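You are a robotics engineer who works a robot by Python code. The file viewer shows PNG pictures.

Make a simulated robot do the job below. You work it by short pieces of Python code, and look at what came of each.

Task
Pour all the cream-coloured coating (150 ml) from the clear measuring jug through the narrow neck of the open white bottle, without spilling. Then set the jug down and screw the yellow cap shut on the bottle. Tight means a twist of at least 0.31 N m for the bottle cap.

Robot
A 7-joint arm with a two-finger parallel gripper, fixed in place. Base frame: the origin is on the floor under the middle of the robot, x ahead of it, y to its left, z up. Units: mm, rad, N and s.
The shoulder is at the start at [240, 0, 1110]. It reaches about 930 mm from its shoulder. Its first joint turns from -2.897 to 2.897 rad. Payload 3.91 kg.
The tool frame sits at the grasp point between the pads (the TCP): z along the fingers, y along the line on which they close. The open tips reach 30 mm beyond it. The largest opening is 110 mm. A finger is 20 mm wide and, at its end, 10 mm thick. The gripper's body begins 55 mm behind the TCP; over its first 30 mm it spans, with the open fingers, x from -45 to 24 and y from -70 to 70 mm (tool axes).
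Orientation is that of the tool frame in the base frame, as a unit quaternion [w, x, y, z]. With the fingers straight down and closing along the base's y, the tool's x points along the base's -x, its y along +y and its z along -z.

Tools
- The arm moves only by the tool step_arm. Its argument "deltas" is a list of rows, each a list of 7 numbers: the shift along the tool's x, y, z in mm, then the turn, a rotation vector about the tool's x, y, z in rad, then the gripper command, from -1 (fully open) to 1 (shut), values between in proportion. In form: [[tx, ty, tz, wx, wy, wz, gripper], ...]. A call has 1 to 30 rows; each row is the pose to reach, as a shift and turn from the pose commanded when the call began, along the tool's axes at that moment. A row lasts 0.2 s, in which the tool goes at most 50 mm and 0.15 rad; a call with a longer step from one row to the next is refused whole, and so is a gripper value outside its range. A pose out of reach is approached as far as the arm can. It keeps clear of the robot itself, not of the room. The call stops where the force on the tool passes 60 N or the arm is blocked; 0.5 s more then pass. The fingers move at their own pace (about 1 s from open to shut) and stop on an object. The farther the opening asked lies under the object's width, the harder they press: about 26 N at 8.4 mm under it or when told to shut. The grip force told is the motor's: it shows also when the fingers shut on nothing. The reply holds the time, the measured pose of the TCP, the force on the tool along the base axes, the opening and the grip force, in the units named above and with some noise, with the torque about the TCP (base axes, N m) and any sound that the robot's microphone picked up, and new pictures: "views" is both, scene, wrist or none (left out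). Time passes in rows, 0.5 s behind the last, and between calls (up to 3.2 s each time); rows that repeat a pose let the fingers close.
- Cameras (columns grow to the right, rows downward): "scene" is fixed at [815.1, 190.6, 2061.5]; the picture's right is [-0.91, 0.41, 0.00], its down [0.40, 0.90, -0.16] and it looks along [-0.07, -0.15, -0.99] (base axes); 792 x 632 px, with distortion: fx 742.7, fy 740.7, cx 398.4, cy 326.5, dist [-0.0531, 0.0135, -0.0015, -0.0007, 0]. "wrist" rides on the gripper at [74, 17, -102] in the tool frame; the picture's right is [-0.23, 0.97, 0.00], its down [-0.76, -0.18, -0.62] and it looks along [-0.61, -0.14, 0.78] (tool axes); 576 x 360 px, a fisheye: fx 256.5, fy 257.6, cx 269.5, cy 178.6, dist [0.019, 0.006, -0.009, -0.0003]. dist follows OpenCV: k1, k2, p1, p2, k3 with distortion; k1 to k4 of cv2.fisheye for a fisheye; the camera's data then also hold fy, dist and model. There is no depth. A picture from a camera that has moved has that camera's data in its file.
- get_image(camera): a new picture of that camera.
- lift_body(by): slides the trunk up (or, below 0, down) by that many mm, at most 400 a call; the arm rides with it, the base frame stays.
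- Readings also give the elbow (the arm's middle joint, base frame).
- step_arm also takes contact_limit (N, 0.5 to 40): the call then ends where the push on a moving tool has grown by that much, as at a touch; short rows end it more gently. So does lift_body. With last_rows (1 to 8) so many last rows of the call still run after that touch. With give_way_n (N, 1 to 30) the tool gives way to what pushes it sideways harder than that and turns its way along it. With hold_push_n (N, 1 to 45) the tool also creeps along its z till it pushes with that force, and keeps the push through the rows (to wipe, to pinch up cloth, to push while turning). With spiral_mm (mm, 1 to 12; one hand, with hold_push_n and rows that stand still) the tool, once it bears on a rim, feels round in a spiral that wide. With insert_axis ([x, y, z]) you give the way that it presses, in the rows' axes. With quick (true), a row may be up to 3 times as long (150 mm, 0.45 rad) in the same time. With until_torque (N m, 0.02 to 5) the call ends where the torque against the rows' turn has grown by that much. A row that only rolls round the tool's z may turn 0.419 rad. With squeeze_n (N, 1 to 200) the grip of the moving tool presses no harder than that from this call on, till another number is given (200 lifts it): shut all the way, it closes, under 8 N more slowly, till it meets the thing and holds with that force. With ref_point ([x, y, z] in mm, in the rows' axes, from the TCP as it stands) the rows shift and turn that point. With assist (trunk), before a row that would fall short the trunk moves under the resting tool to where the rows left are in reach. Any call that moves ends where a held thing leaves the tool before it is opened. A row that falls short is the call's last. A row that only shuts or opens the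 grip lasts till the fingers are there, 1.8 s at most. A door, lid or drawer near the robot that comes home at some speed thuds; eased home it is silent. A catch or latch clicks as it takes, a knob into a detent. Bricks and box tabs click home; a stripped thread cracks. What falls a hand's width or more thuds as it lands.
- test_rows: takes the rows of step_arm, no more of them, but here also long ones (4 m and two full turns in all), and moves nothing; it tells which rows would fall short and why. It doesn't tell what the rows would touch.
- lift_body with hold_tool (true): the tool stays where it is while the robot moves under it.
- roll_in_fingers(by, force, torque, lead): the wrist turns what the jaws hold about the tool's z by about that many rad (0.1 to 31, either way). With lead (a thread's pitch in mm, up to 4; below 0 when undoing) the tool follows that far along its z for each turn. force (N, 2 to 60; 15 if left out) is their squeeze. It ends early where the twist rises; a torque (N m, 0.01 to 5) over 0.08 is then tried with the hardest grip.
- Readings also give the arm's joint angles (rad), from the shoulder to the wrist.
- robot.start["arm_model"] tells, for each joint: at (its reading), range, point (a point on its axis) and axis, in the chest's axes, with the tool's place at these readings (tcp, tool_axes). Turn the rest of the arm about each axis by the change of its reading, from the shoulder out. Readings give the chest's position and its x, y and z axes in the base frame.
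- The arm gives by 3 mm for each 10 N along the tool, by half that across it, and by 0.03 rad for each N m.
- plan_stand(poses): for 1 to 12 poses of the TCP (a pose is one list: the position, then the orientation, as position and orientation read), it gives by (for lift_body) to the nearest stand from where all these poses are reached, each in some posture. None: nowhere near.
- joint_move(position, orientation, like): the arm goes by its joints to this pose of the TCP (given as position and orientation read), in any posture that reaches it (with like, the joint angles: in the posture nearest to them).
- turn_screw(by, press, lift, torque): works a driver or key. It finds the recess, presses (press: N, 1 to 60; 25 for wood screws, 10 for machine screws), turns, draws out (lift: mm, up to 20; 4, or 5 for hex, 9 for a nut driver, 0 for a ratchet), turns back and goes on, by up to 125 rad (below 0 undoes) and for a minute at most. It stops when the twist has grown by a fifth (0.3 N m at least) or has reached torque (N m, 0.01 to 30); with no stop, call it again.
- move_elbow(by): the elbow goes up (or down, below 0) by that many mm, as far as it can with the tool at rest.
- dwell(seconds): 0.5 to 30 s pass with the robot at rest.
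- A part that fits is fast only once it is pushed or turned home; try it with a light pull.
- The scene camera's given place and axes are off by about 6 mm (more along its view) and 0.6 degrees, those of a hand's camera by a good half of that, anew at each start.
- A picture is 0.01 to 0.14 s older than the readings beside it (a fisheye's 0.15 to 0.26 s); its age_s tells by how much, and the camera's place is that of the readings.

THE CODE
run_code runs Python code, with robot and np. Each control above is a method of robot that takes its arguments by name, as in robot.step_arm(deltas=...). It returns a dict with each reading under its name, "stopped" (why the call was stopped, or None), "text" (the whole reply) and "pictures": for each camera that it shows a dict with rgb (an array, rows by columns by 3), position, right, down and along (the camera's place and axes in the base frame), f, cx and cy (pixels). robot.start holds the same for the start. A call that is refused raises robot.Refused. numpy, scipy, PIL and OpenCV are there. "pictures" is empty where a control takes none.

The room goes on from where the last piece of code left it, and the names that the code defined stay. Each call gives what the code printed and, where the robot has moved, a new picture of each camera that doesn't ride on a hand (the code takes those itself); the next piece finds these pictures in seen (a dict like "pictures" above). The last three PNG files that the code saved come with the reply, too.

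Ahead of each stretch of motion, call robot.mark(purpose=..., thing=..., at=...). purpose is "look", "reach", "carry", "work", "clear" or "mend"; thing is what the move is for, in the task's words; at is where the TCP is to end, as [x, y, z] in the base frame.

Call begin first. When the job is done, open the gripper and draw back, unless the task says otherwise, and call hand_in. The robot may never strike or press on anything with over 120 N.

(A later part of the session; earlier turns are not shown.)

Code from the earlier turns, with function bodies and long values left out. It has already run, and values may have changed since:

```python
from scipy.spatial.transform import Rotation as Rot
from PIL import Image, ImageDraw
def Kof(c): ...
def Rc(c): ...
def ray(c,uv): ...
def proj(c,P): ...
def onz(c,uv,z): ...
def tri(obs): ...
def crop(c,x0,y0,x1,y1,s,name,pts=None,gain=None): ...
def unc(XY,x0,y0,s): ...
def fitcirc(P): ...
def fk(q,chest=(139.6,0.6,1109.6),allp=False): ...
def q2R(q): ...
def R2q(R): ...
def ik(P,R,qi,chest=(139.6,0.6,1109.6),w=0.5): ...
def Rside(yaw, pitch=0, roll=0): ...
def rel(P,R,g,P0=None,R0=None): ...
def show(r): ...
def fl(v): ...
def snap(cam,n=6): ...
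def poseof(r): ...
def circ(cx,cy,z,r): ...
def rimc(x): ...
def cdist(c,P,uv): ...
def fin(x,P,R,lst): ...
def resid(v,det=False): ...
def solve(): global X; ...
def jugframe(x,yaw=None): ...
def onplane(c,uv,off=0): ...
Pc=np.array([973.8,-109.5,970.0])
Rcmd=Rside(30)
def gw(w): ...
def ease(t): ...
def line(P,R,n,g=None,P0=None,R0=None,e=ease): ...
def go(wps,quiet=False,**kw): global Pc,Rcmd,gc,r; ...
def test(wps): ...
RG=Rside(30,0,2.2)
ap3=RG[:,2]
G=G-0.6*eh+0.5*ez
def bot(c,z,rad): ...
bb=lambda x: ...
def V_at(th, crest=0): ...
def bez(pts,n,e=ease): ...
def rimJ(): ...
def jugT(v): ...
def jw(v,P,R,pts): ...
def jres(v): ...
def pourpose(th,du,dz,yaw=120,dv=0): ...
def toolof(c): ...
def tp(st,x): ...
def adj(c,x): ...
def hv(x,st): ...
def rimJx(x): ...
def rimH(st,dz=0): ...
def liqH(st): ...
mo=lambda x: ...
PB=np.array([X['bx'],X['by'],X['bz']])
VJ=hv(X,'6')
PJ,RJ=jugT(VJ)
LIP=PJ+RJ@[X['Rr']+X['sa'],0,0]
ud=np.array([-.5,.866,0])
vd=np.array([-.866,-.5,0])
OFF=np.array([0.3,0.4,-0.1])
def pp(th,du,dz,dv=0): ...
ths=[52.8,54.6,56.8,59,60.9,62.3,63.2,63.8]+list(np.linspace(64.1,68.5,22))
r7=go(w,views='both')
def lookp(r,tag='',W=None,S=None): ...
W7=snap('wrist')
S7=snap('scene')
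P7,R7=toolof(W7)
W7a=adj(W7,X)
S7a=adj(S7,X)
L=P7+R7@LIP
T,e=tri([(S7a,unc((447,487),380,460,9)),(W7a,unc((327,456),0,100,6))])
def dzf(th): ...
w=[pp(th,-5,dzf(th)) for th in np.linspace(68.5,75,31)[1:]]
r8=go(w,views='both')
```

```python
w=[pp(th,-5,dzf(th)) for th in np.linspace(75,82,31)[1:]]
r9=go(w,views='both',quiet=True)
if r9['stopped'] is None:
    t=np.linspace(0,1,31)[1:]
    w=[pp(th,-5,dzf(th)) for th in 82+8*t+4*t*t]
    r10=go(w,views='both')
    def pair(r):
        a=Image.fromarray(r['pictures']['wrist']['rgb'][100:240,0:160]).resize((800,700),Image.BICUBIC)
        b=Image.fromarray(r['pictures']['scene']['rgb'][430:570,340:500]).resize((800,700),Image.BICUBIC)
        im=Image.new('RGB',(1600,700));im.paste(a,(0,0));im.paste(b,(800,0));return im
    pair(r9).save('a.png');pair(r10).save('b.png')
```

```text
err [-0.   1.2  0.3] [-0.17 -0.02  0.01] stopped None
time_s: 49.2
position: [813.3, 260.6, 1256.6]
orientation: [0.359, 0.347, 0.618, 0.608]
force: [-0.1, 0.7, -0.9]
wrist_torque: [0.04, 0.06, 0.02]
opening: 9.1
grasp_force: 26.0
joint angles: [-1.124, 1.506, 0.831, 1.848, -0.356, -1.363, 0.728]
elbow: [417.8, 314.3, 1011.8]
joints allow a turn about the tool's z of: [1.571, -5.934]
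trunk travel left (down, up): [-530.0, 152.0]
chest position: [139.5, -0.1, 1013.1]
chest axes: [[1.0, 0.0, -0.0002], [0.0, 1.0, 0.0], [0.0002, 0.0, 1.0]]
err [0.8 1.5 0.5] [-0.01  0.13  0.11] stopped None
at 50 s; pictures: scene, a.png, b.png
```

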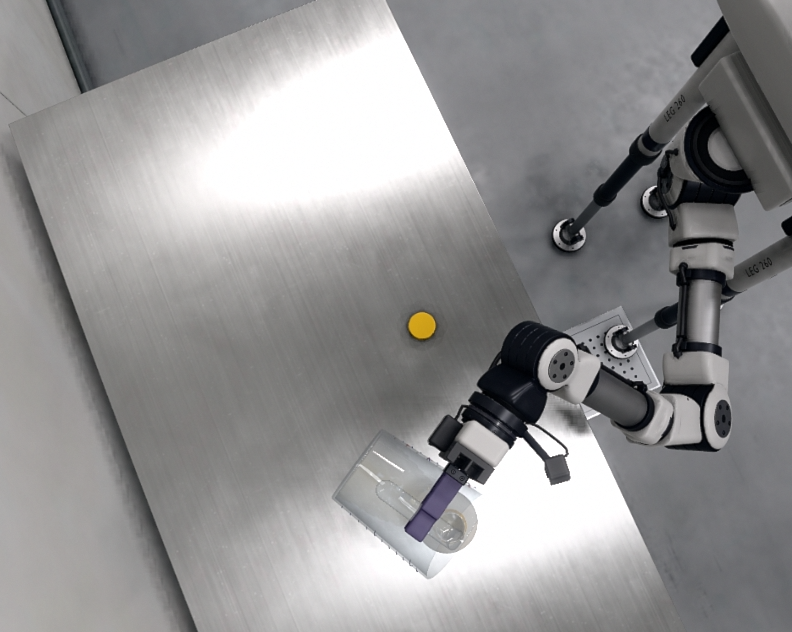

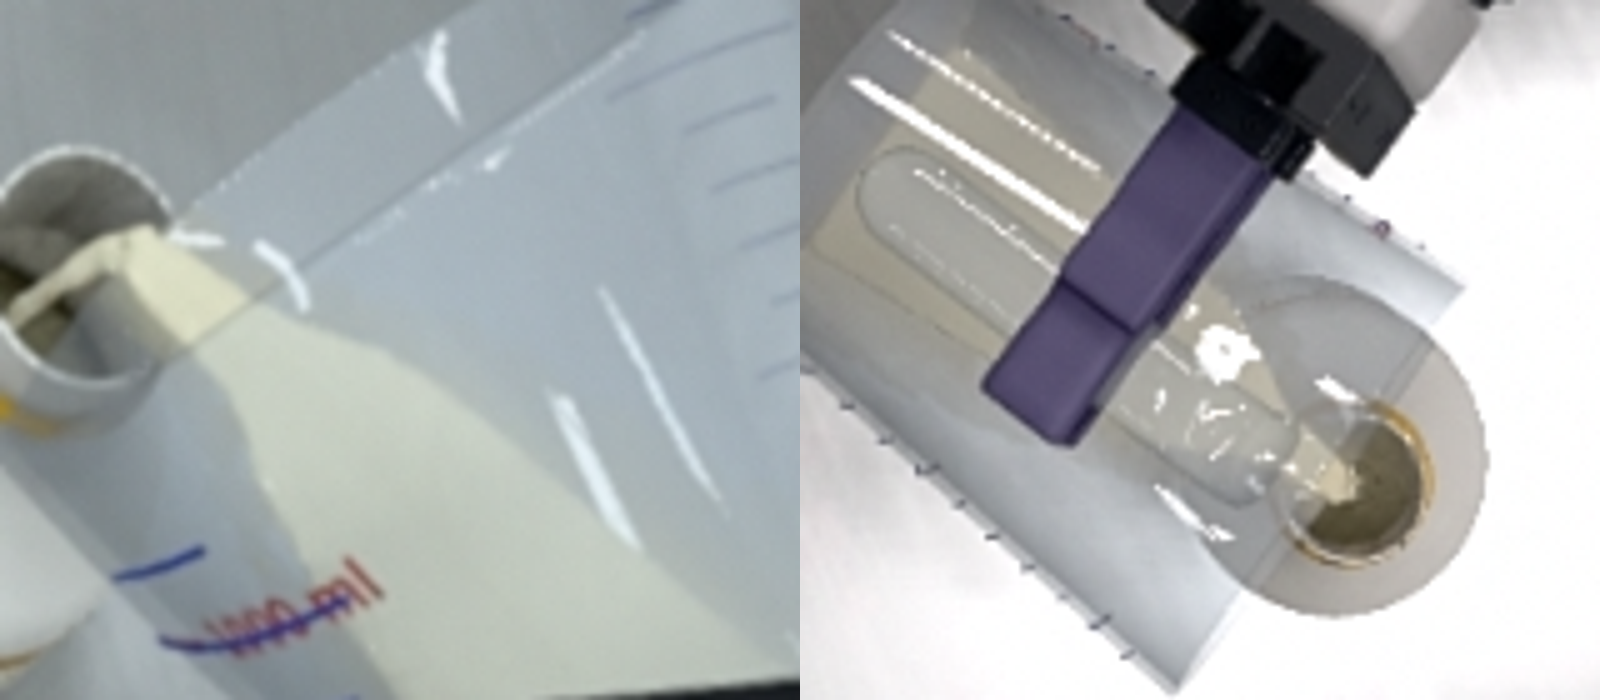

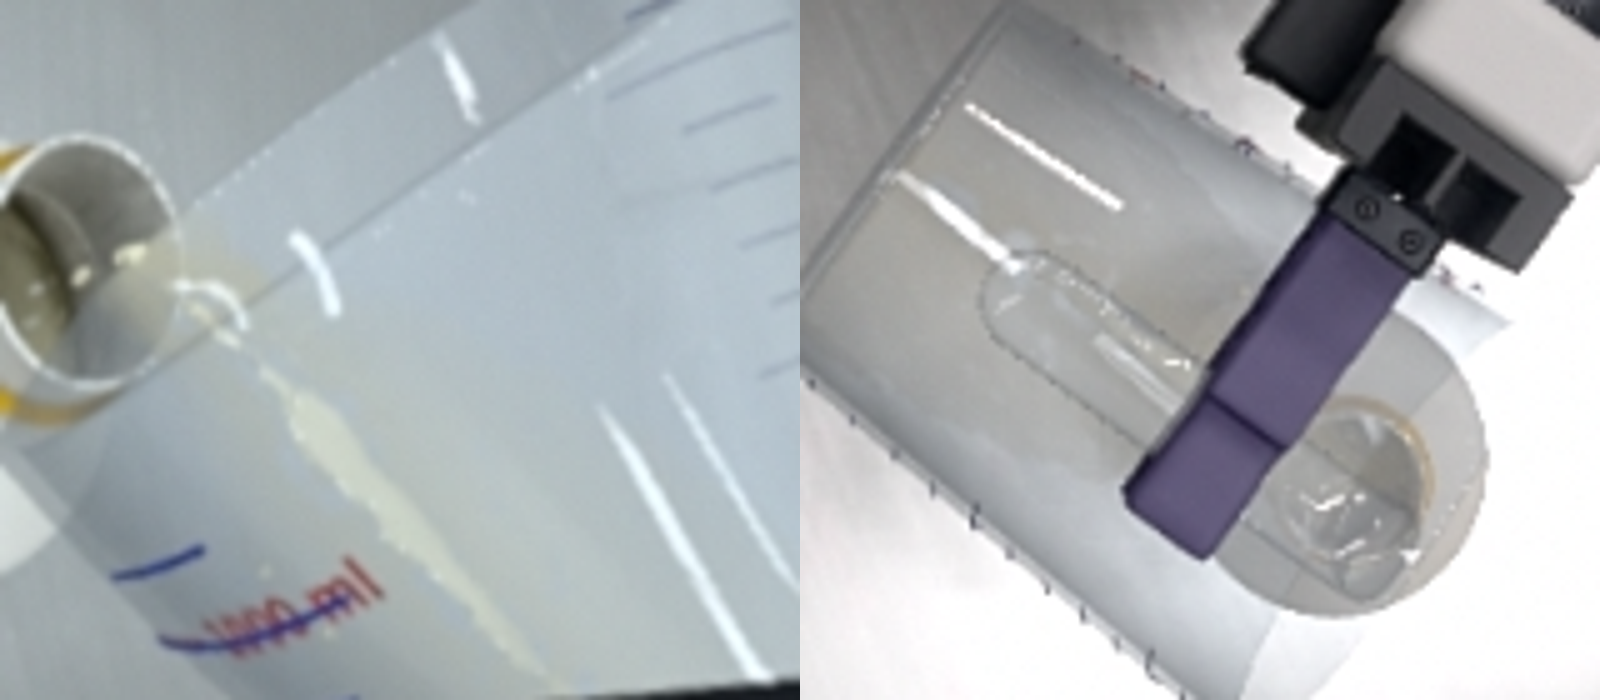

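```python
w=[pp(94+24*ease(k/18),-5+1*ease(k/18),9) for k in range(1,19)]
w+=[w[-1]]*12
r11=go(w,views='both')
pair(r11).save('a.png')
crop(r11['pictures']['wrist'],0,0,576,360,2,'b.png')
```

```text
time_s: 59.9
position: [776.1, 322.4, 1258.7]
orientation: [0.479, 0.213, 0.676, 0.518]
force: [1.1, 0.5, -1.0]
mean force: [0.18, 0.06, -1.61]
wrist_torque: [0.06, 0.07, -0.01]
opening: 9.1
grasp_force: 26.3
joint angles: [-1.155, 1.353, 0.656, 1.874, -0.386, -1.328, 0.532]
elbow: [405.3, 317.8, 971.6]
joints allow a turn about the tool's z of: [2.094, -5.585]
trunk travel left (down, up): [-530.0, 152.0]
chest position: [138.6, 0.4, 1021.0]
chest axes: [[1.0, 0.0, -0.0001], [0.0, 1.0, 0.0], [0.0001, 0.0, 1.0]]
err [ 0.3 -0.4 -0.5] [ 0.12 -0.12  0.08] stopped None
at 60 s; pictures: scene, a.png, b.png
```

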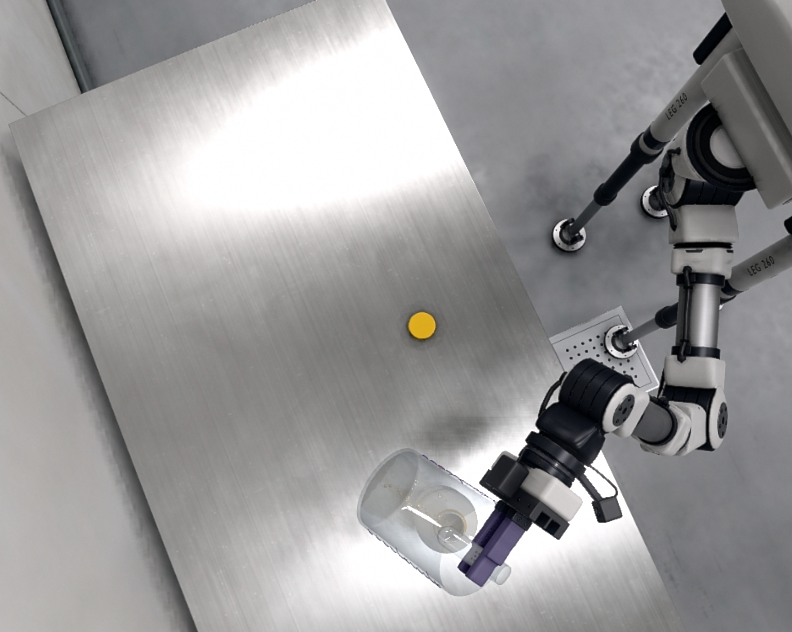

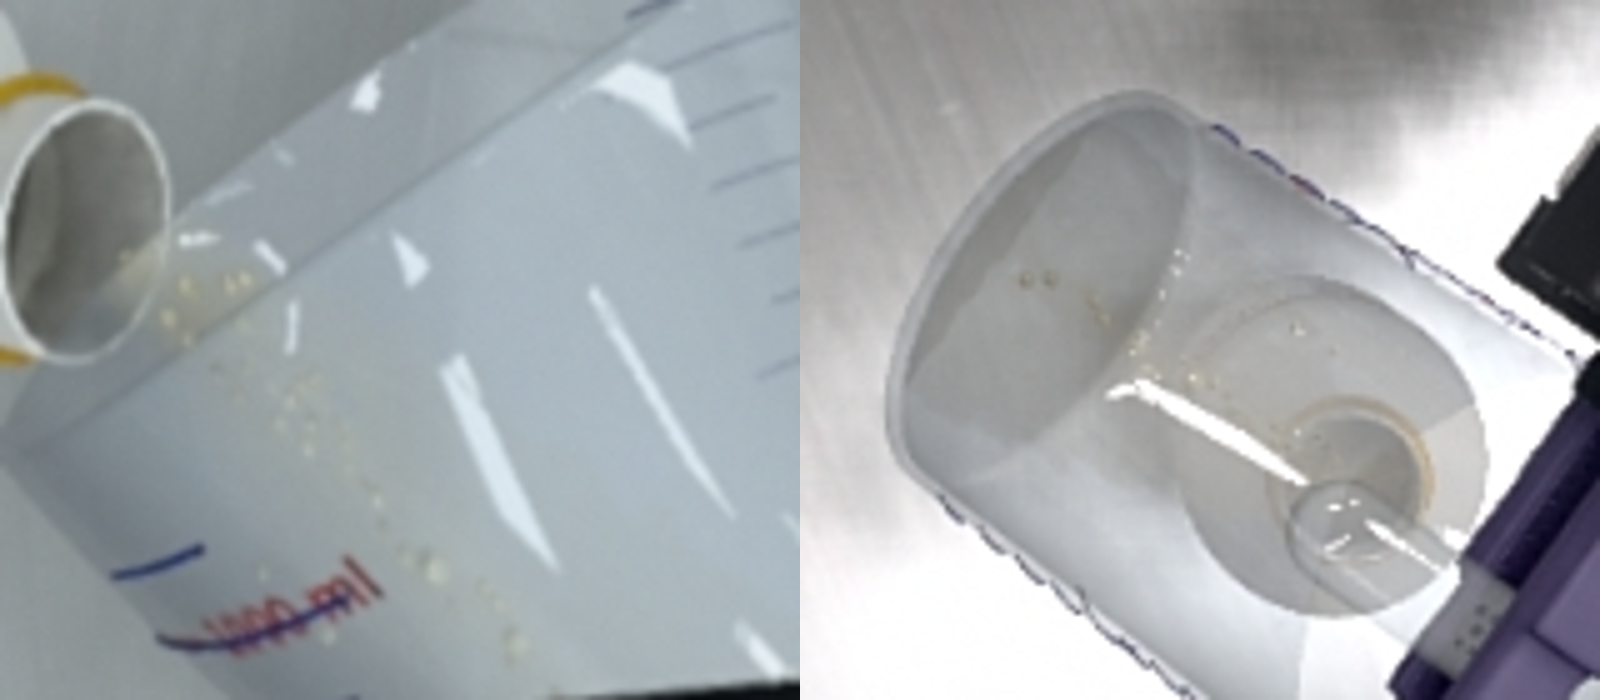

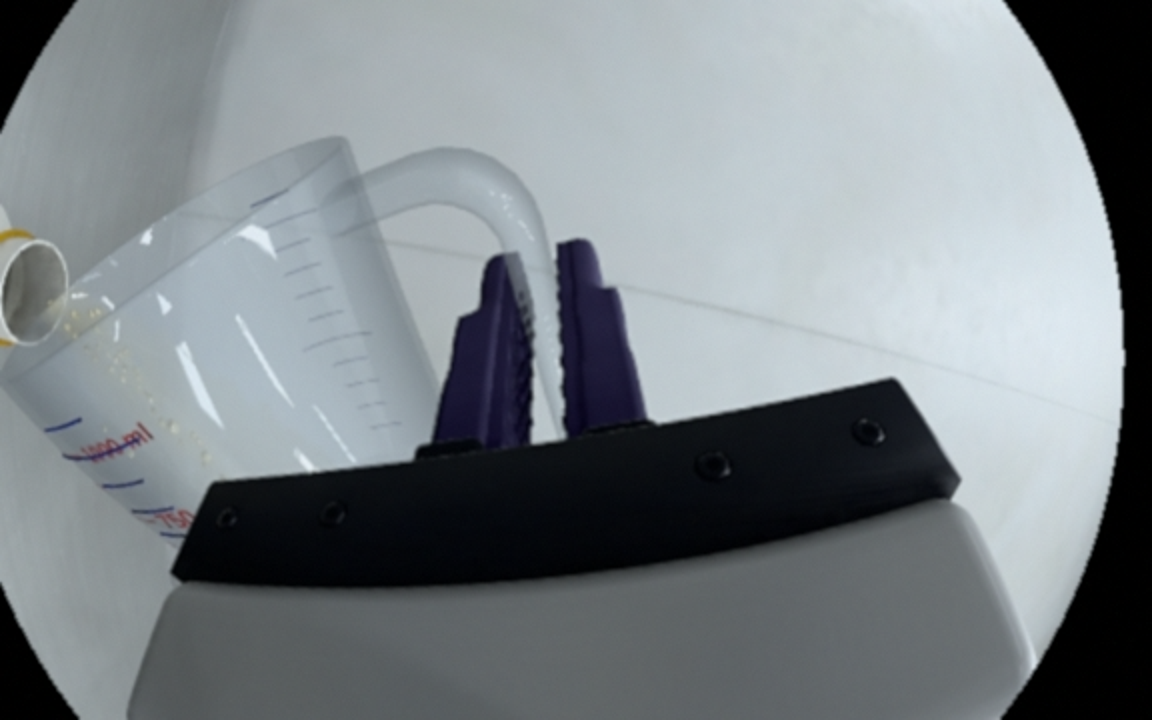

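```python
r12=robot.dwell(seconds=4); print(r12['text'])
W12=snap('wrist');S12=snap('scene')
pair({'pictures':{'wrist':W12,'scene':S12}}).save('a.png')
crop(W12,0,100,70,190,12,'b.png',proj(adj(W12,X),circ(*PB,18.3)[::15]))
```

```text
time_s: 63.9
position: [776.1, 322.4, 1258.7]
orientation: [0.479, 0.213, 0.676, 0.518]
force: [-0.5, 0.3, -0.5]
mean force: [-0.09, 0.06, -1.6]
wrist_torque: [0.05, 0.03, -0.04]
opening: 9.1
grasp_force: 25.6
joint angles: [-1.155, 1.353, 0.656, 1.874, -0.386, -1.328, 0.532]
elbow: [405.3, 317.8, 971.6]
trunk travel left (down, up): [-536.0, 146.0]
chest position: [138.6, 0.4, 1021.0]
chest axes: [[1.0, 0.0, -0.0001], [0.0, 1.0, 0.0], [0.0001, 0.0, 1.0]]
at 64 s; pictures: scene, a.png, b.png
```

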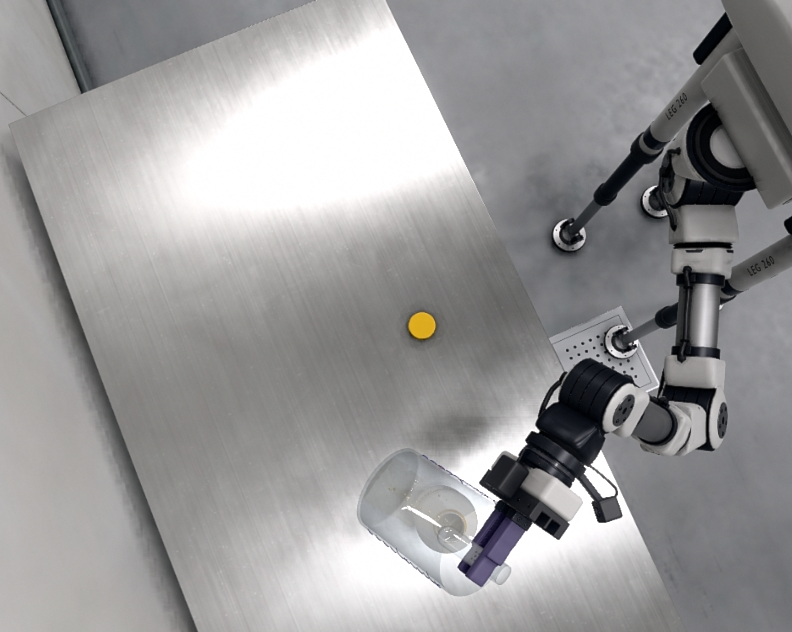

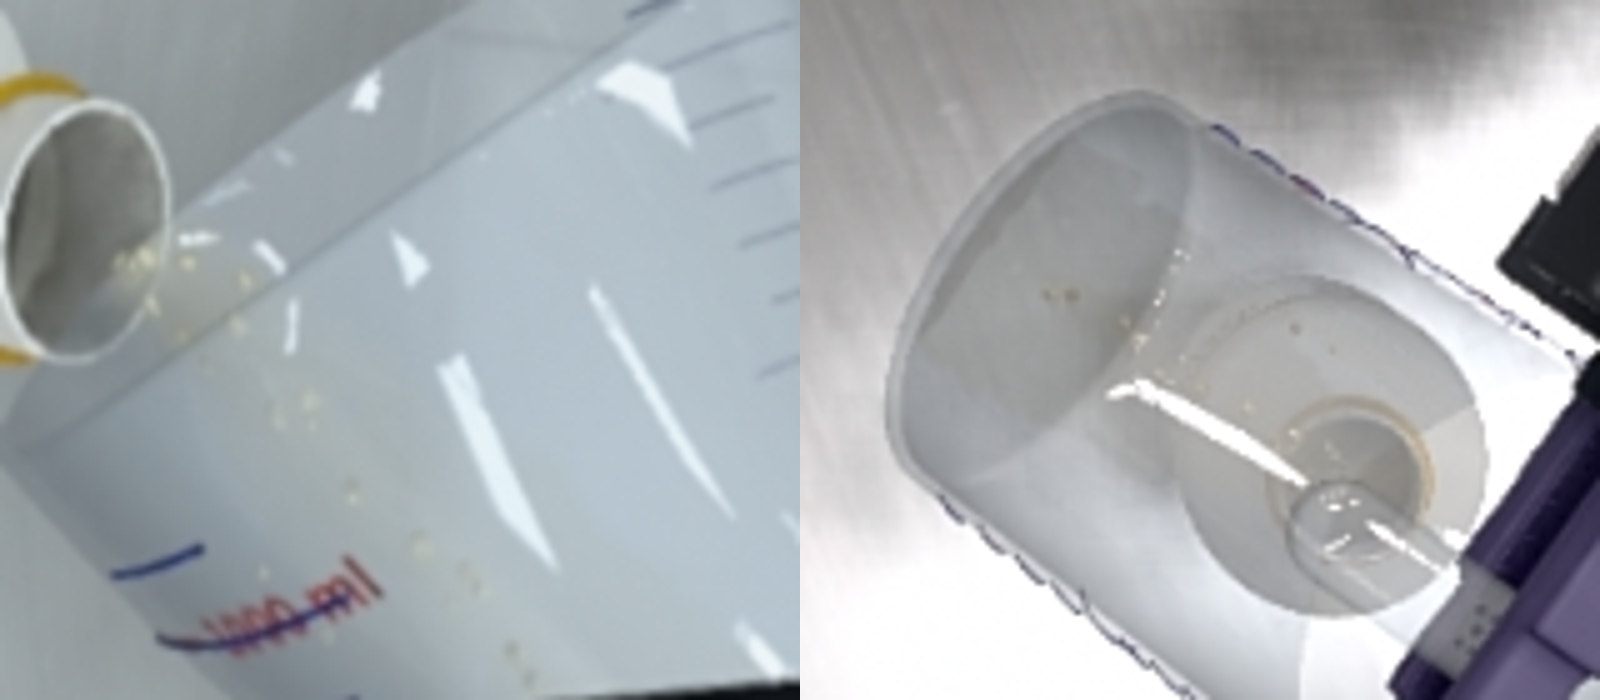

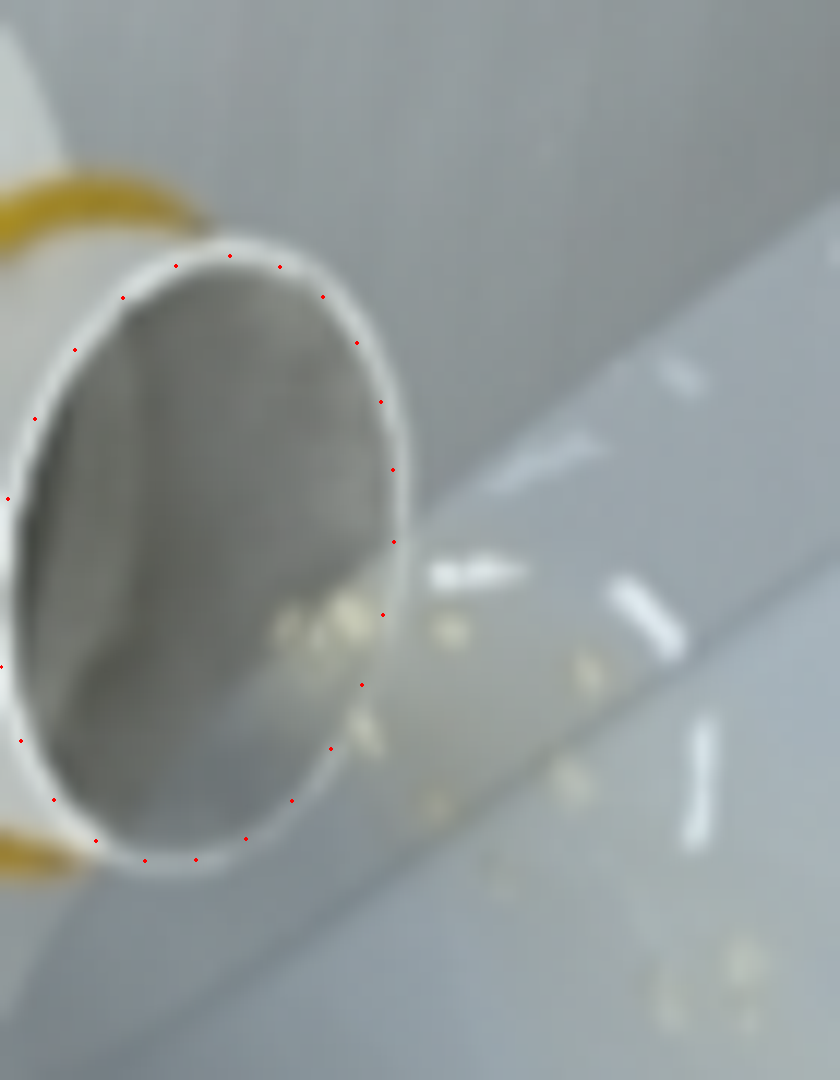

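```python
# one flowing path: tilt back over the mouth, then away
LG=G+[0,0,12]+RG@LIP
Lstart=Pc+Rcmd@LIP
rv=Rot.from_matrix(Rcmd.T@RG).as_rotvec(); print(np.degrees(rv))
n=30; w=[]
ctrl=np.array([Lstart,Lstart+[0,0,45],Lstart+[70,-90,75],LG+[0,0,130],LG])
def bz(pts,t):
    p=np.array(pts,float)
    while len(p)>1: p=p[:-1]*(1-t)+p[1:]*t
    return p[0]
for k in range(1,n+1):
    t=k/n
    e=ease(min(1,t/0.8)); s_=ease(np.clip((t-0.27)/0.73,0,1))
    L=bz(ctrl,s_)+np.array([0,0,10])*np.sin(np.pi*min(1,t/0.6))**2
    R=Rcmd@Rot.from_rotvec(rv*e).as_matrix(); w.append((L-R@LIP,R,1.0))
# clearance of jug to bottle
hs=np.linspace(-144,0,25)
body=np.concatenate([circ(0,0,h,60+h*9/144)[::6] for h in hs]+[rimJx(X)[::2]])
def clear(P,R):
    Q=jw(VJ,P,R,body); rr=np.hypot(*(Q[:,:2]-PB[:2]).T); z=Q[:,2]
    prof=np.array([(0,1078),(20,1078),(22,1058),(22,1045),(43,1010),(43,850)],float)
    d=[]
    for a,b in zip(prof,prof[1:]):
        t=np.clip((np.c_[rr,z]-a)@(b-a)/((b-a)@(b-a)),0,1); d.append(np.linalg.norm(np.c_[rr,z]-(a+t[:,None]*(b-a)),axis=1).min())
    return round(min(d)),round(z.min()-852)
prev=(Pc,Rcmd)
for P,R,_ in w:
    print((P+R@LIP-PB).round(),round(np.degrees(np.arccos(np.clip((R@RJ[:,2])[2],-1,1)))),clear(P,R),round(np.linalg.norm(P-prev[0])),round(Rot.from_matrix(prev[1].T@R).magnitude(),3)); prev=(P,R)
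test(w)
```

```text
[ -0.142   0.228 117.554]
[ 2. -4.  9.] 117 (9, 235) 2 0.009
[ 2. -4. 10.] 116 (10, 236) 5 0.026
[ 2. -4. 12.] 114 (12, 238) 8 0.043
[ 2. -4. 13.] 110 (13, 239) 11 0.059
[ 2. -4. 15.] 106 (15, 241) 13 0.075
[ 2. -4. 17.] 101 (17, 243) 15 0.088
[ 2. -4. 18.] 95 (18, 244) 17 0.101
[ 2. -4. 19.] 89 (19, 245) 19 0.112
[ 2. -4. 20.] 82 (20, 245) 21 0.12
[ 2. -4. 22.] 74 (22, 229) 21 0.127
[ 2. -5. 25.] 67 (25, 214) 22 0.132
[ 4. -7. 30.] 59 (30, 199) 23 0.134
[  8. -11.  35.] 52 (35, 187) 24 0.134
[ 14. -18.  40.] 44 (40, 177) 25 0.132
[ 23. -28.  46.] 37 (48, 168) 27 0.127
[ 36. -42.  51.] 30 (61, 162) 28 0.12
[ 52. -58.  54.] 23 (80, 156) 31 0.112
[ 72. -78.  56.] 18 (103, 151) 33 0.101
[ 95. -99.  56.] 13 (129, 146) 34 0.088
[ 118. -121.   51.] 8 (157, 138) 35 0.075
[ 142. -141.   43.] 5 (181, 128) 34 0.059
[ 164. -159.   32.] 2 (204, 115) 33 0.043
[ 182. -175.   17.] 1 (225, 100) 30 0.026
[ 197. -187.    1.] 0 (238, 83) 26 0.009
[ 207. -195.  -17.] 0 (246, 65) 22 0.0
[ 214. -200.  -34.] 0 (251, 48) 19 0.0
[ 217. -203.  -50.] 0 (254, 33) 16 0.0
[ 219. -204.  -62.] 0 (255, 20) 12 0.0
[ 219. -204.  -69.] 0 (256, 13) 8 0.0
[ 219. -204.  -72.] 0 (256, 10) 3 0.0
test: every row is in reach
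at 64 s; pictures: scene
```

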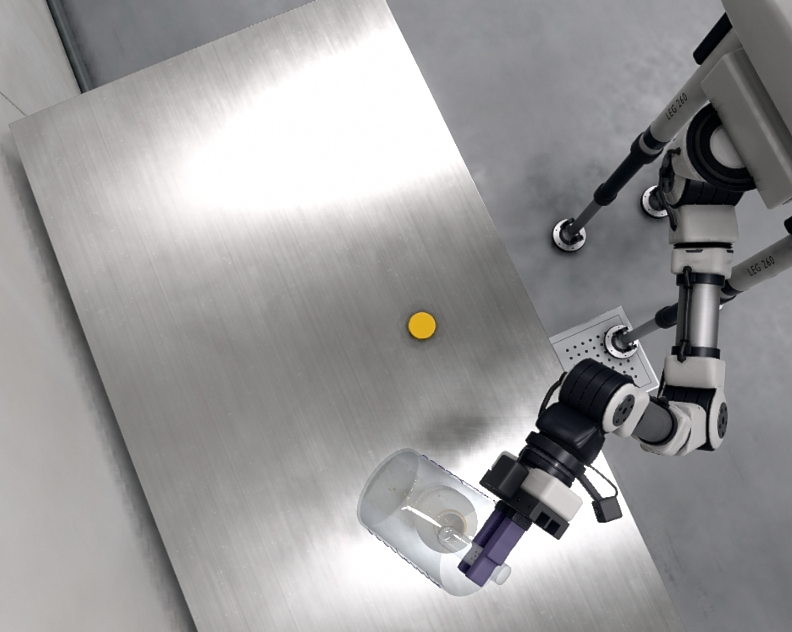

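```python
robot.mark(purpose='carry',thing='empty measuring jug back to its place on the table',at=fl(G))
r13=go(w)
if r13['stopped'] is None:
    w2=[(G+[0,0,z],RG,1.0) for z in (8,5,3,1.5,0,-1,-2,-3)]
    r14=go(w2,contact_limit=3,views='both')
    crop(r14['pictures']['wrist'],0,0,576,360,2,'a.png')
```

```text
time_s: 70.2
position: [1089.2, -46.9, 951.3]
orientation: [-0.194, 0.686, 0.169, 0.68]
force: [0.2, -1.4, -1.5]
wrist_torque: [-0.13, -0.05, 0.01]
opening: 9.1
grasp_force: 26.3
joint angles: [-0.175, 1.553, 1.787, 0.798, -0.063, -1.141, 1.426]
elbow: [598.8, 28.6, 1007.0]
joints allow a turn about the tool's z of: [1.745, -4.887]
trunk travel left (down, up): [-536.0, 146.0]
chest position: [140.3, -0.3, 1019.5]
chest axes: [[1.0, 0.0, -0.0002], [0.0, 1.0, 0.0], [0.0002, 0.0, 1.0]]
err [-0.9 -0.4 -0.7] [-0.24  0.06 -0.12] stopped None
time_s: 72.5
position: [1089.6, -47.5, 939.7]
orientation: [-0.196, 0.687, 0.169, 0.679]
force: [0.8, 0.1, -0.6]
wrist_torque: [-0.02, 0.02, -0.01]
opening: 9.1
grasp_force: 26.5
joint angles: [-0.164, 1.536, 1.791, 0.78, -0.049, -1.136, 1.414]
elbow: [600.5, 26.0, 997.7]
joints allow a turn about the tool's z of: [1.92, -4.887]
trunk travel left (down, up): [-534.0, 148.0]
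chest position: [140.2, -0.3, 1019.5]
chest axes: [[1.0, 0.0, 0.0], [0.0, 1.0, 0.0], [0.0, 0.0, 1.0]]
stopped in row 8: the force on the tool changed by as much as was asked; the commanded pose now lies on the row's line, as far along as the tool got
err [-0.5 -1.   2.7] [-0.08 -0.06  0.08] stopped stopped in row 8: the force on the tool changed by as much as was asked; the commanded pose now lies on the row's line, as far along as the tool got
at 72 s; pictures: scene, a.png
```

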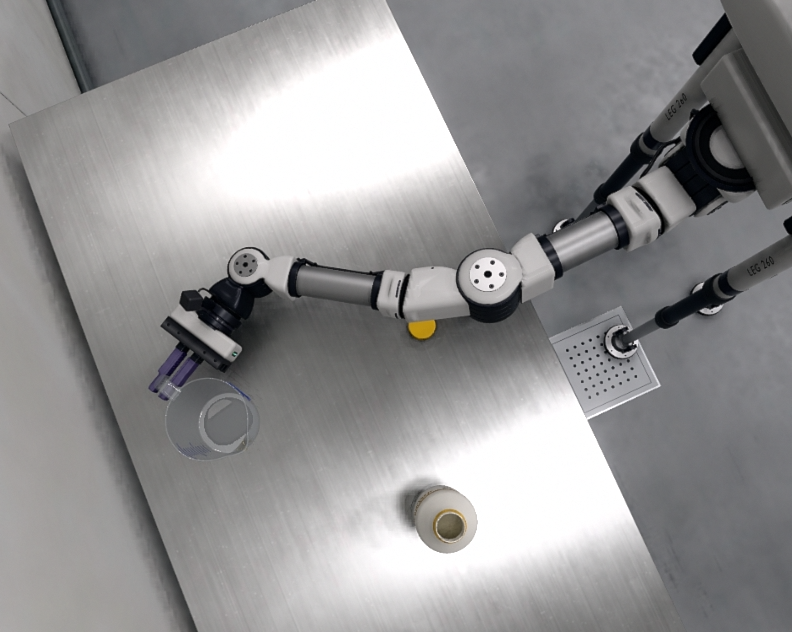

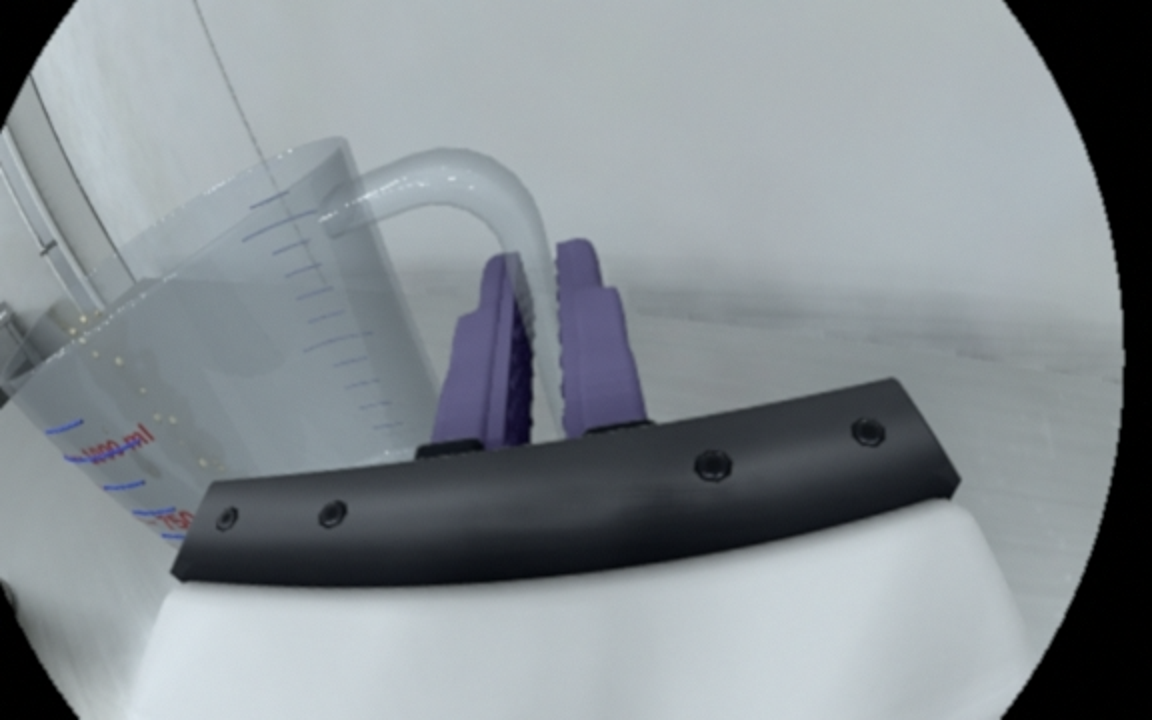

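```python
Pc=G+[0,0,-0.3]; Rcmd=RG
S14=snap('scene'); crop(S14,370,450,530,600,7,'a.png',gain=(120,255)); crop(S14,140,360,280,480,7,'b.png')
def Rdown(a):
    # fingers down, tool x (camera side) pointing at azimuth a (deg)
    x=np.array([np.cos(np.radians(a)),np.sin(np.radians(a)),0]);z=np.array([0,0,-1.]);return np.c_[x,np.cross(z,x),z]
qn=np.array(r14['joint angles']); ch=np.array(r14['chest position'])
CAP=np.array([X['cx'],X['cy'],883])
def follow(ws,q,ch,pr=False):
    for P,R in ws:
        q,e=ik(P,R,q,ch)
        if pr: print(P.round(),q,round(e,1),fk(q,ch,True)[2][3].round())
    return q,e
qb,_=follow([(G-60*ap3,RG)],qn,ch)
for a in (30,70,110,150,180):
    ws=[x[:2] for x in line(CAP+[0,0,80],Rdown(a),10,P0=G-60*ap3,R0=RG)]
    q,e=follow(ws,qb,ch); print('cap',a,q,round(e,1),fk(q,ch,True)[2][3].round(),'rot',Rot.from_matrix(RG.T@Rdown(a)).magnitude().round(2))
    ch2=ch+[0,0,130]
    for b in (0,90,):
        ws=[x[:2] for x in line(PB+[0,0,30],Rdown(a+b),8,P0=CAP+[0,0,210],R0=Rdown(a))]
        q2,e=follow(ws,q,ch2); print('   bottle',a+b,q2,round(e,1),fk(q2,ch2,True)[2][3].round())
```

```text
Traceback (most recent call last):
  File "code32", line 17, in <module>
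    q,e=follow(ws,qb,ch); print('cap',a,q,round(e,1),fk(q,ch,True)[2][3].round(),'rot',Rot.from_matrix(RG.T@Rdown(a)).magnitude().round(2))
                                                                                       ^^^^^^^^^^^^^^^^^^^^^^^^^^^^^^^^^^^^^^^^^^^^^^^^
AttributeError: 'float' object has no attribute 'round'
at 72 s; pictures: a.png, b.png
```

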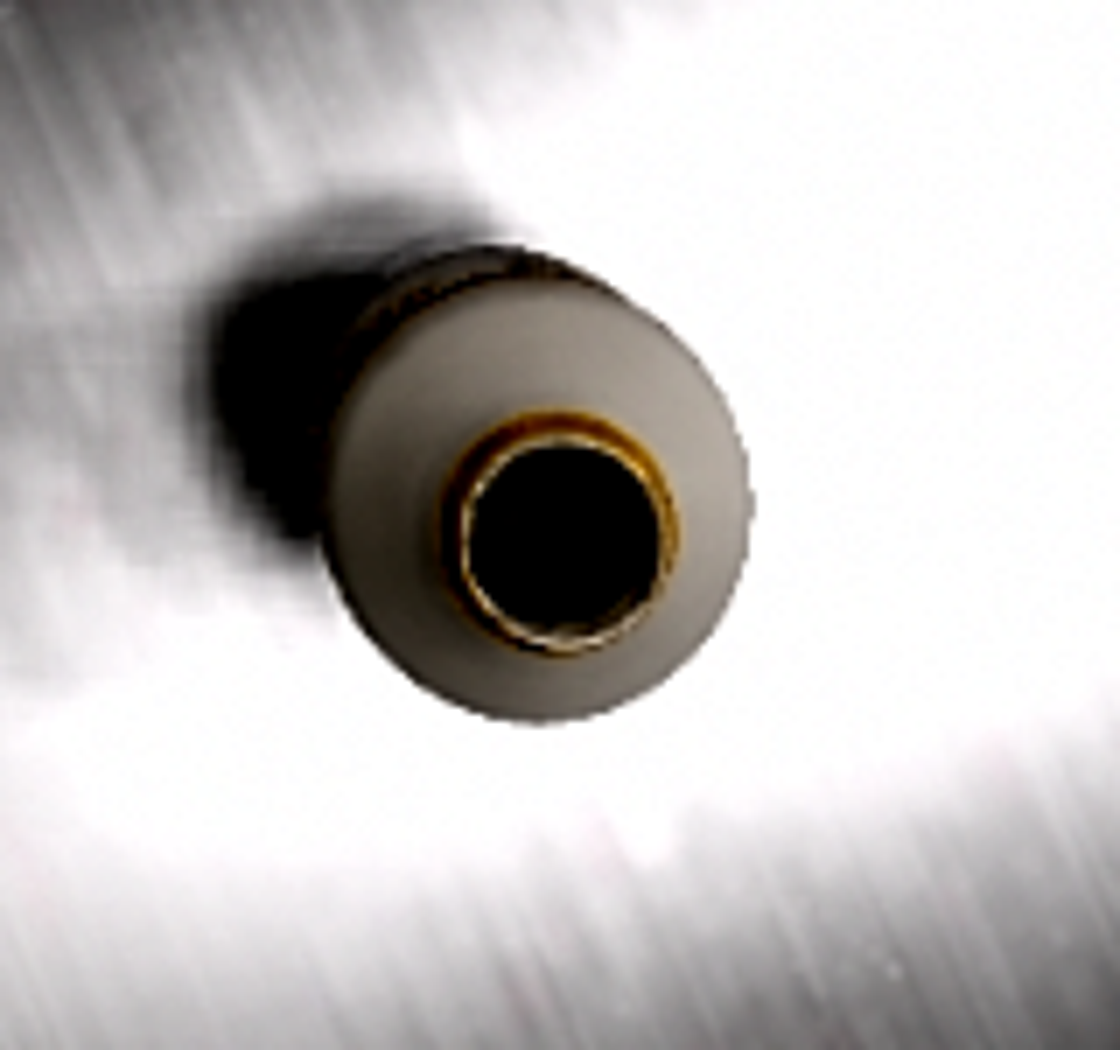

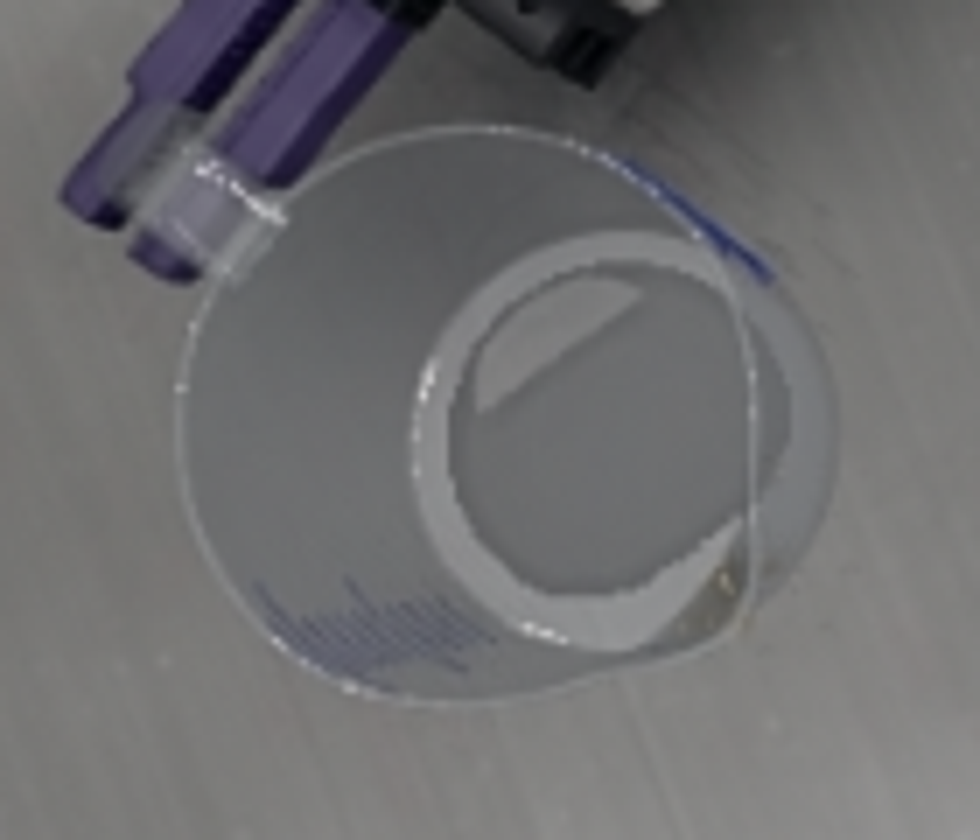

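```python
for a in (30,70,110,150,180):
    ws=[x[:2] for x in line(CAP+[0,0,80],Rdown(a),10,P0=G-60*ap3,R0=RG)]
    q,e=follow(ws,qb,ch); print('cap',a,q,round(e,1),fk(q,ch,True)[2][3].round(),'rot',round(Rot.from_matrix(RG.T@Rdown(a)).magnitude(),2))
    ch2=ch+[0,0,130]
    for b in (0,120,):
        ws=[x[:2] for x in line(PB+[0,0,30],Rdown(a+b),8,P0=CAP+[0,0,210],R0=Rdown(a))]
        q2,e=follow(ws,q,ch2); print('   bottle',a+b,q2,round(e,1),fk(q2,ch2,True)[2][3].round())
```

```text
cap 30 [-0.915  1.512  1.132  1.871 -1.648 -2.007  1.658] 0.0 [ 485.  266. 1013.] rot 1.57
   bottle 30 [-1.017  1.639  1.188  1.076 -1.446 -1.94   2.569] 0.0 [ 457.  287. 1187.]
   bottle 150 [-1.01   1.624  1.161  1.076 -1.417 -1.956  0.477] 0.0 [ 458.  286. 1183.]
cap 70 [-0.915  1.512  1.132  1.871 -1.648 -2.007  0.96 ] 0.0 [ 485.  266. 1013.] rot 1.7
   bottle 70 [-1.017  1.639  1.188  1.076 -1.446 -1.94   1.871] 0.0 [ 456.  287. 1187.]
   bottle 190 [-1.01   1.624  1.161  1.076 -1.417 -1.956 -0.221] 0.0 [ 458.  286. 1183.]
cap 110 [-0.917  1.516  1.135  1.871 -1.651 -2.003  0.262] 0.0 [ 485.  266. 1015.] rot 2.02
   bottle 110 [-1.017  1.639  1.188  1.076 -1.446 -1.94   1.172] 0.0 [ 456.  287. 1187.]
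   bottle 230 [-1.011  1.626  1.165  1.076 -1.421 -1.954 -0.92 ] 0.0 [ 458.  286. 1183.]
cap 150 [-0.944  1.58   1.187  1.871 -1.699 -1.934 -0.428] 0.0 [ 478.  272. 1036.] rot 2.44
   bottle 150 [-1.028  1.669  1.24   1.076 -1.499 -1.908  0.471] 0.0 [ 453.  288. 1196.]
   bottle 270 [-1.032  1.682  1.262  1.075 -1.522 -1.895 -1.624] 0.0 [ 452.  288. 1200.]
cap 180 [-0.989  1.708  1.284  1.871 -1.792 -1.8   -0.927] 0.0 [ 464.  278. 1079.] rot 2.8
   bottle 180 [-1.046  1.734  1.351  1.076 -1.614 -1.84  -0.054] 0.0 [ 447.  289. 1216.]
   bottle 300 [-1.056  1.794  1.451  1.075 -1.713 -1.78  -2.142] 0.0 [ 443.  287. 1233.]
at 72 s; pictures: none, as the robot has not moved
```

```python
def trap(n,m):
    v=np.minimum(1,np.minimum((np.arange(n)+.5)/m,(n-np.arange(n)-.5)/m)); return np.cumsum(v)/v.sum()
RC=Rdown(170); PRE=CAP+[0,0,65]
rv=Rot.from_matrix(RG.T@RC).as_rotvec()
n=29; sp=trap(n,7); sr=np.r_[np.zeros(6),trap(23,4)]
ctrl=[Pc,Pc-170*ap3,CAP+[70,-25,110],PRE]
w=[(Pc,RG,gw(28))]
for k in range(n):
    w.append((bz(ctrl,sp[k]),RG@Rot.from_rotvec(rv*sr[k]).as_matrix(),gw(28) if k<9 else gw(66)))
prev=w[0]
for x in w[1:12]:
    print((RG.T@(x[0]-Pc)).round(),round(np.degrees(Rot.from_matrix(RG.T@x[1]).magnitude())))
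print(max(np.linalg.norm(a[0]-b[0]) for a,b in zip(w,w[1:])),max(Rot.from_matrix(a[1].T@b[1]).magnitude() for a,b in zip(w,w[1:])))
test(w[1:]+[(CAP,RC,gw(66))])
q=qn
for x in w[::3]:
    q,e=ik(x[0],x[1],q,ch); P_,R_,pts=fk(q,ch,True); cam=x[0]+x[1]@[90,17,-110]
    print(x[0].round(),'wrist',pts[5].round(),'cam',cam.round(),q,round(e,1))
```

```text
[ 0. -0. -2.] 0
[ 0. -0. -7.] 0
[  0.  -0. -15.] 0
[  0.  -2. -26.] 0
[  1.  -4. -40.] 0
[  2.  -8. -56.] 0
[  3. -14. -75.] 1
[  5. -22. -94.] 4
[   6.  -32. -112.] 9
[   8.  -43. -130.] 16
[  10.  -55. -146.] 24
20.987968114411615 0.14102112183122428
test: every row is in reach
[1090.  -47.  940.] wrist [ 912. -149.  940.] cam [1005. -119. 1029.] [-0.164  1.535  1.79   0.777 -0.049 -1.136  1.412] 0.0
[1077.  -53.  940.] wrist [ 900. -156.  940.] cam [ 992. -126. 1029.] [-0.198  1.544  1.791  0.875 -0.048 -1.199  1.41 ] 0.0
[1038.  -68.  942.] wrist [ 860. -171.  942.] cam [ 953. -141. 1031.] [-0.281  1.566  1.79   1.12  -0.048 -1.358  1.405] 0.0
[977. -76. 947.] wrist [ 811. -196.  956.] cam [ 898. -147. 1043.] [-0.336  1.564  1.731  1.345 -0.083 -1.63   1.342] 0.0
[916. -69. 955.] wrist [ 788. -223.  996.] cam [ 849. -130. 1066.] [-0.325  1.51   1.562  1.422 -0.156 -1.969  1.167] 0.0
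[857. -51. 962.] wrist [ 773. -218. 1045.] cam [ 799.  -95. 1085.] [-0.327  1.873  1.841  1.495 -0.943 -2.007  0.518] 0.0
[803. -29. 966.] wrist [ 759. -182. 1095.] cam [ 747.  -51. 1096.] [-0.446  1.96   1.77   1.587 -1.315 -2.007  0.134] 0.0
[755.  -6. 965.] wrist [ 743. -122. 1133.] cam [ 695.   -5. 1094.] [-0.638  1.913  1.582  1.695 -1.532 -2.001 -0.198] 0.0
[720.  12. 957.] wrist [ 722.  -50. 1153.] cam [ 649.   32. 1080.] [-0.832  1.827  1.429  1.8   -1.692 -1.909 -0.497] 0.0
[703.  19. 950.] wrist [ 705.    8. 1154.] cam [ 620.   49. 1062.] [-0.971  1.729  1.336  1.871 -1.771 -1.791 -0.71 ] 0.0
at 72 s; pictures: scene
```

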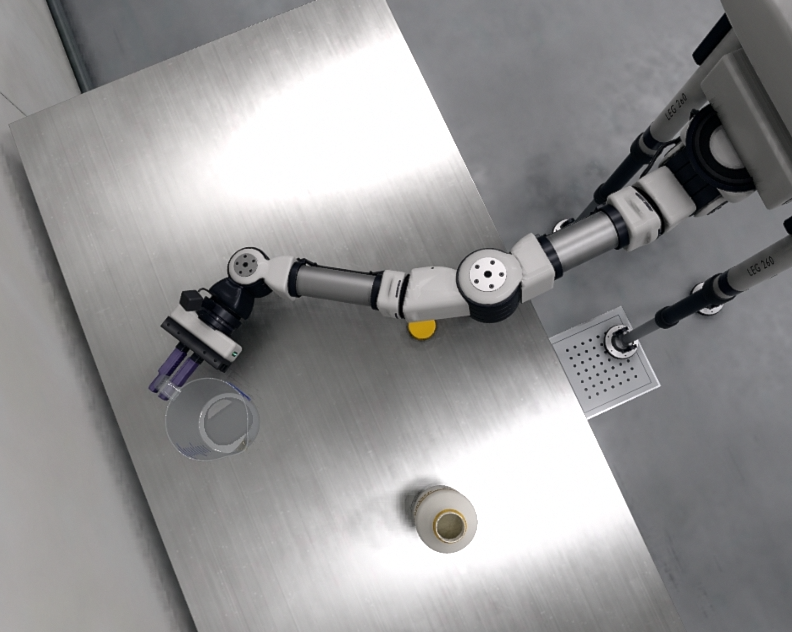

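```python
robot.mark(purpose='clear',thing='clear measuring jug',at=fl(G-56*ap3))
# the mark holds for a whole call, so the letting go and the reach are told apart
r15=go([(Pc,RG,gw(28))],quiet=True); print(r15['opening'])
robot.mark(purpose='reach',thing='yellow cap',at=fl(CAP))
r16=go(w[1:]+[w[-1]])
W16=snap('wrist');S16=snap('scene')
crop(W16,0,0,576,360,2,'a.png')
u,v=proj(adj(W16,X),[X['cx'],X['cy'],X['cz']]).astype(int); print(u,v)
crop(W16,u-50,v-50,u+50,v+50,10,'b.png',np.r_[proj(adj(W16,X),circ(X['cx'],X['cy'],X['cz'],22)[::10]),proj(adj(W16,X),circ(X['cx'],X['cy'],X['zt'],22)[::10])])
```

```text
err [-0.5 -1.1 -0.1] [-0.08 -0.06  0.08] stopped None
28.1
time_s: 79.4
position: [700.8, 19.6, 947.9]
orientation: [0.001, 0.089, 0.996, 0.001]
force: [-1.0, 0.2, 0.4]
wrist_torque: [0.02, 0.0, 0.01]
opening: 66.4
grasp_force: 0.1
joint angles: [-1.018, 1.787, 1.379, 1.89, -1.834, -1.679, -0.73]
elbow: [456.0, 280.0, 1105.2]
joints allow a turn about the tool's z of: [3.665, -2.269]
trunk travel left (down, up): [-534.0, 148.0]
chest position: [140.2, -0.6, 1021.8]
chest axes: [[1.0, 0.0, 0.0], [0.0, 1.0, 0.0001], [0.0, -0.0001, 1.0]]
err [ 0.2 -0.  -0.1] [-0.12 -0.1   0.21] stopped None
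271 103
at 79 s; pictures: scene, a.png, b.png
```

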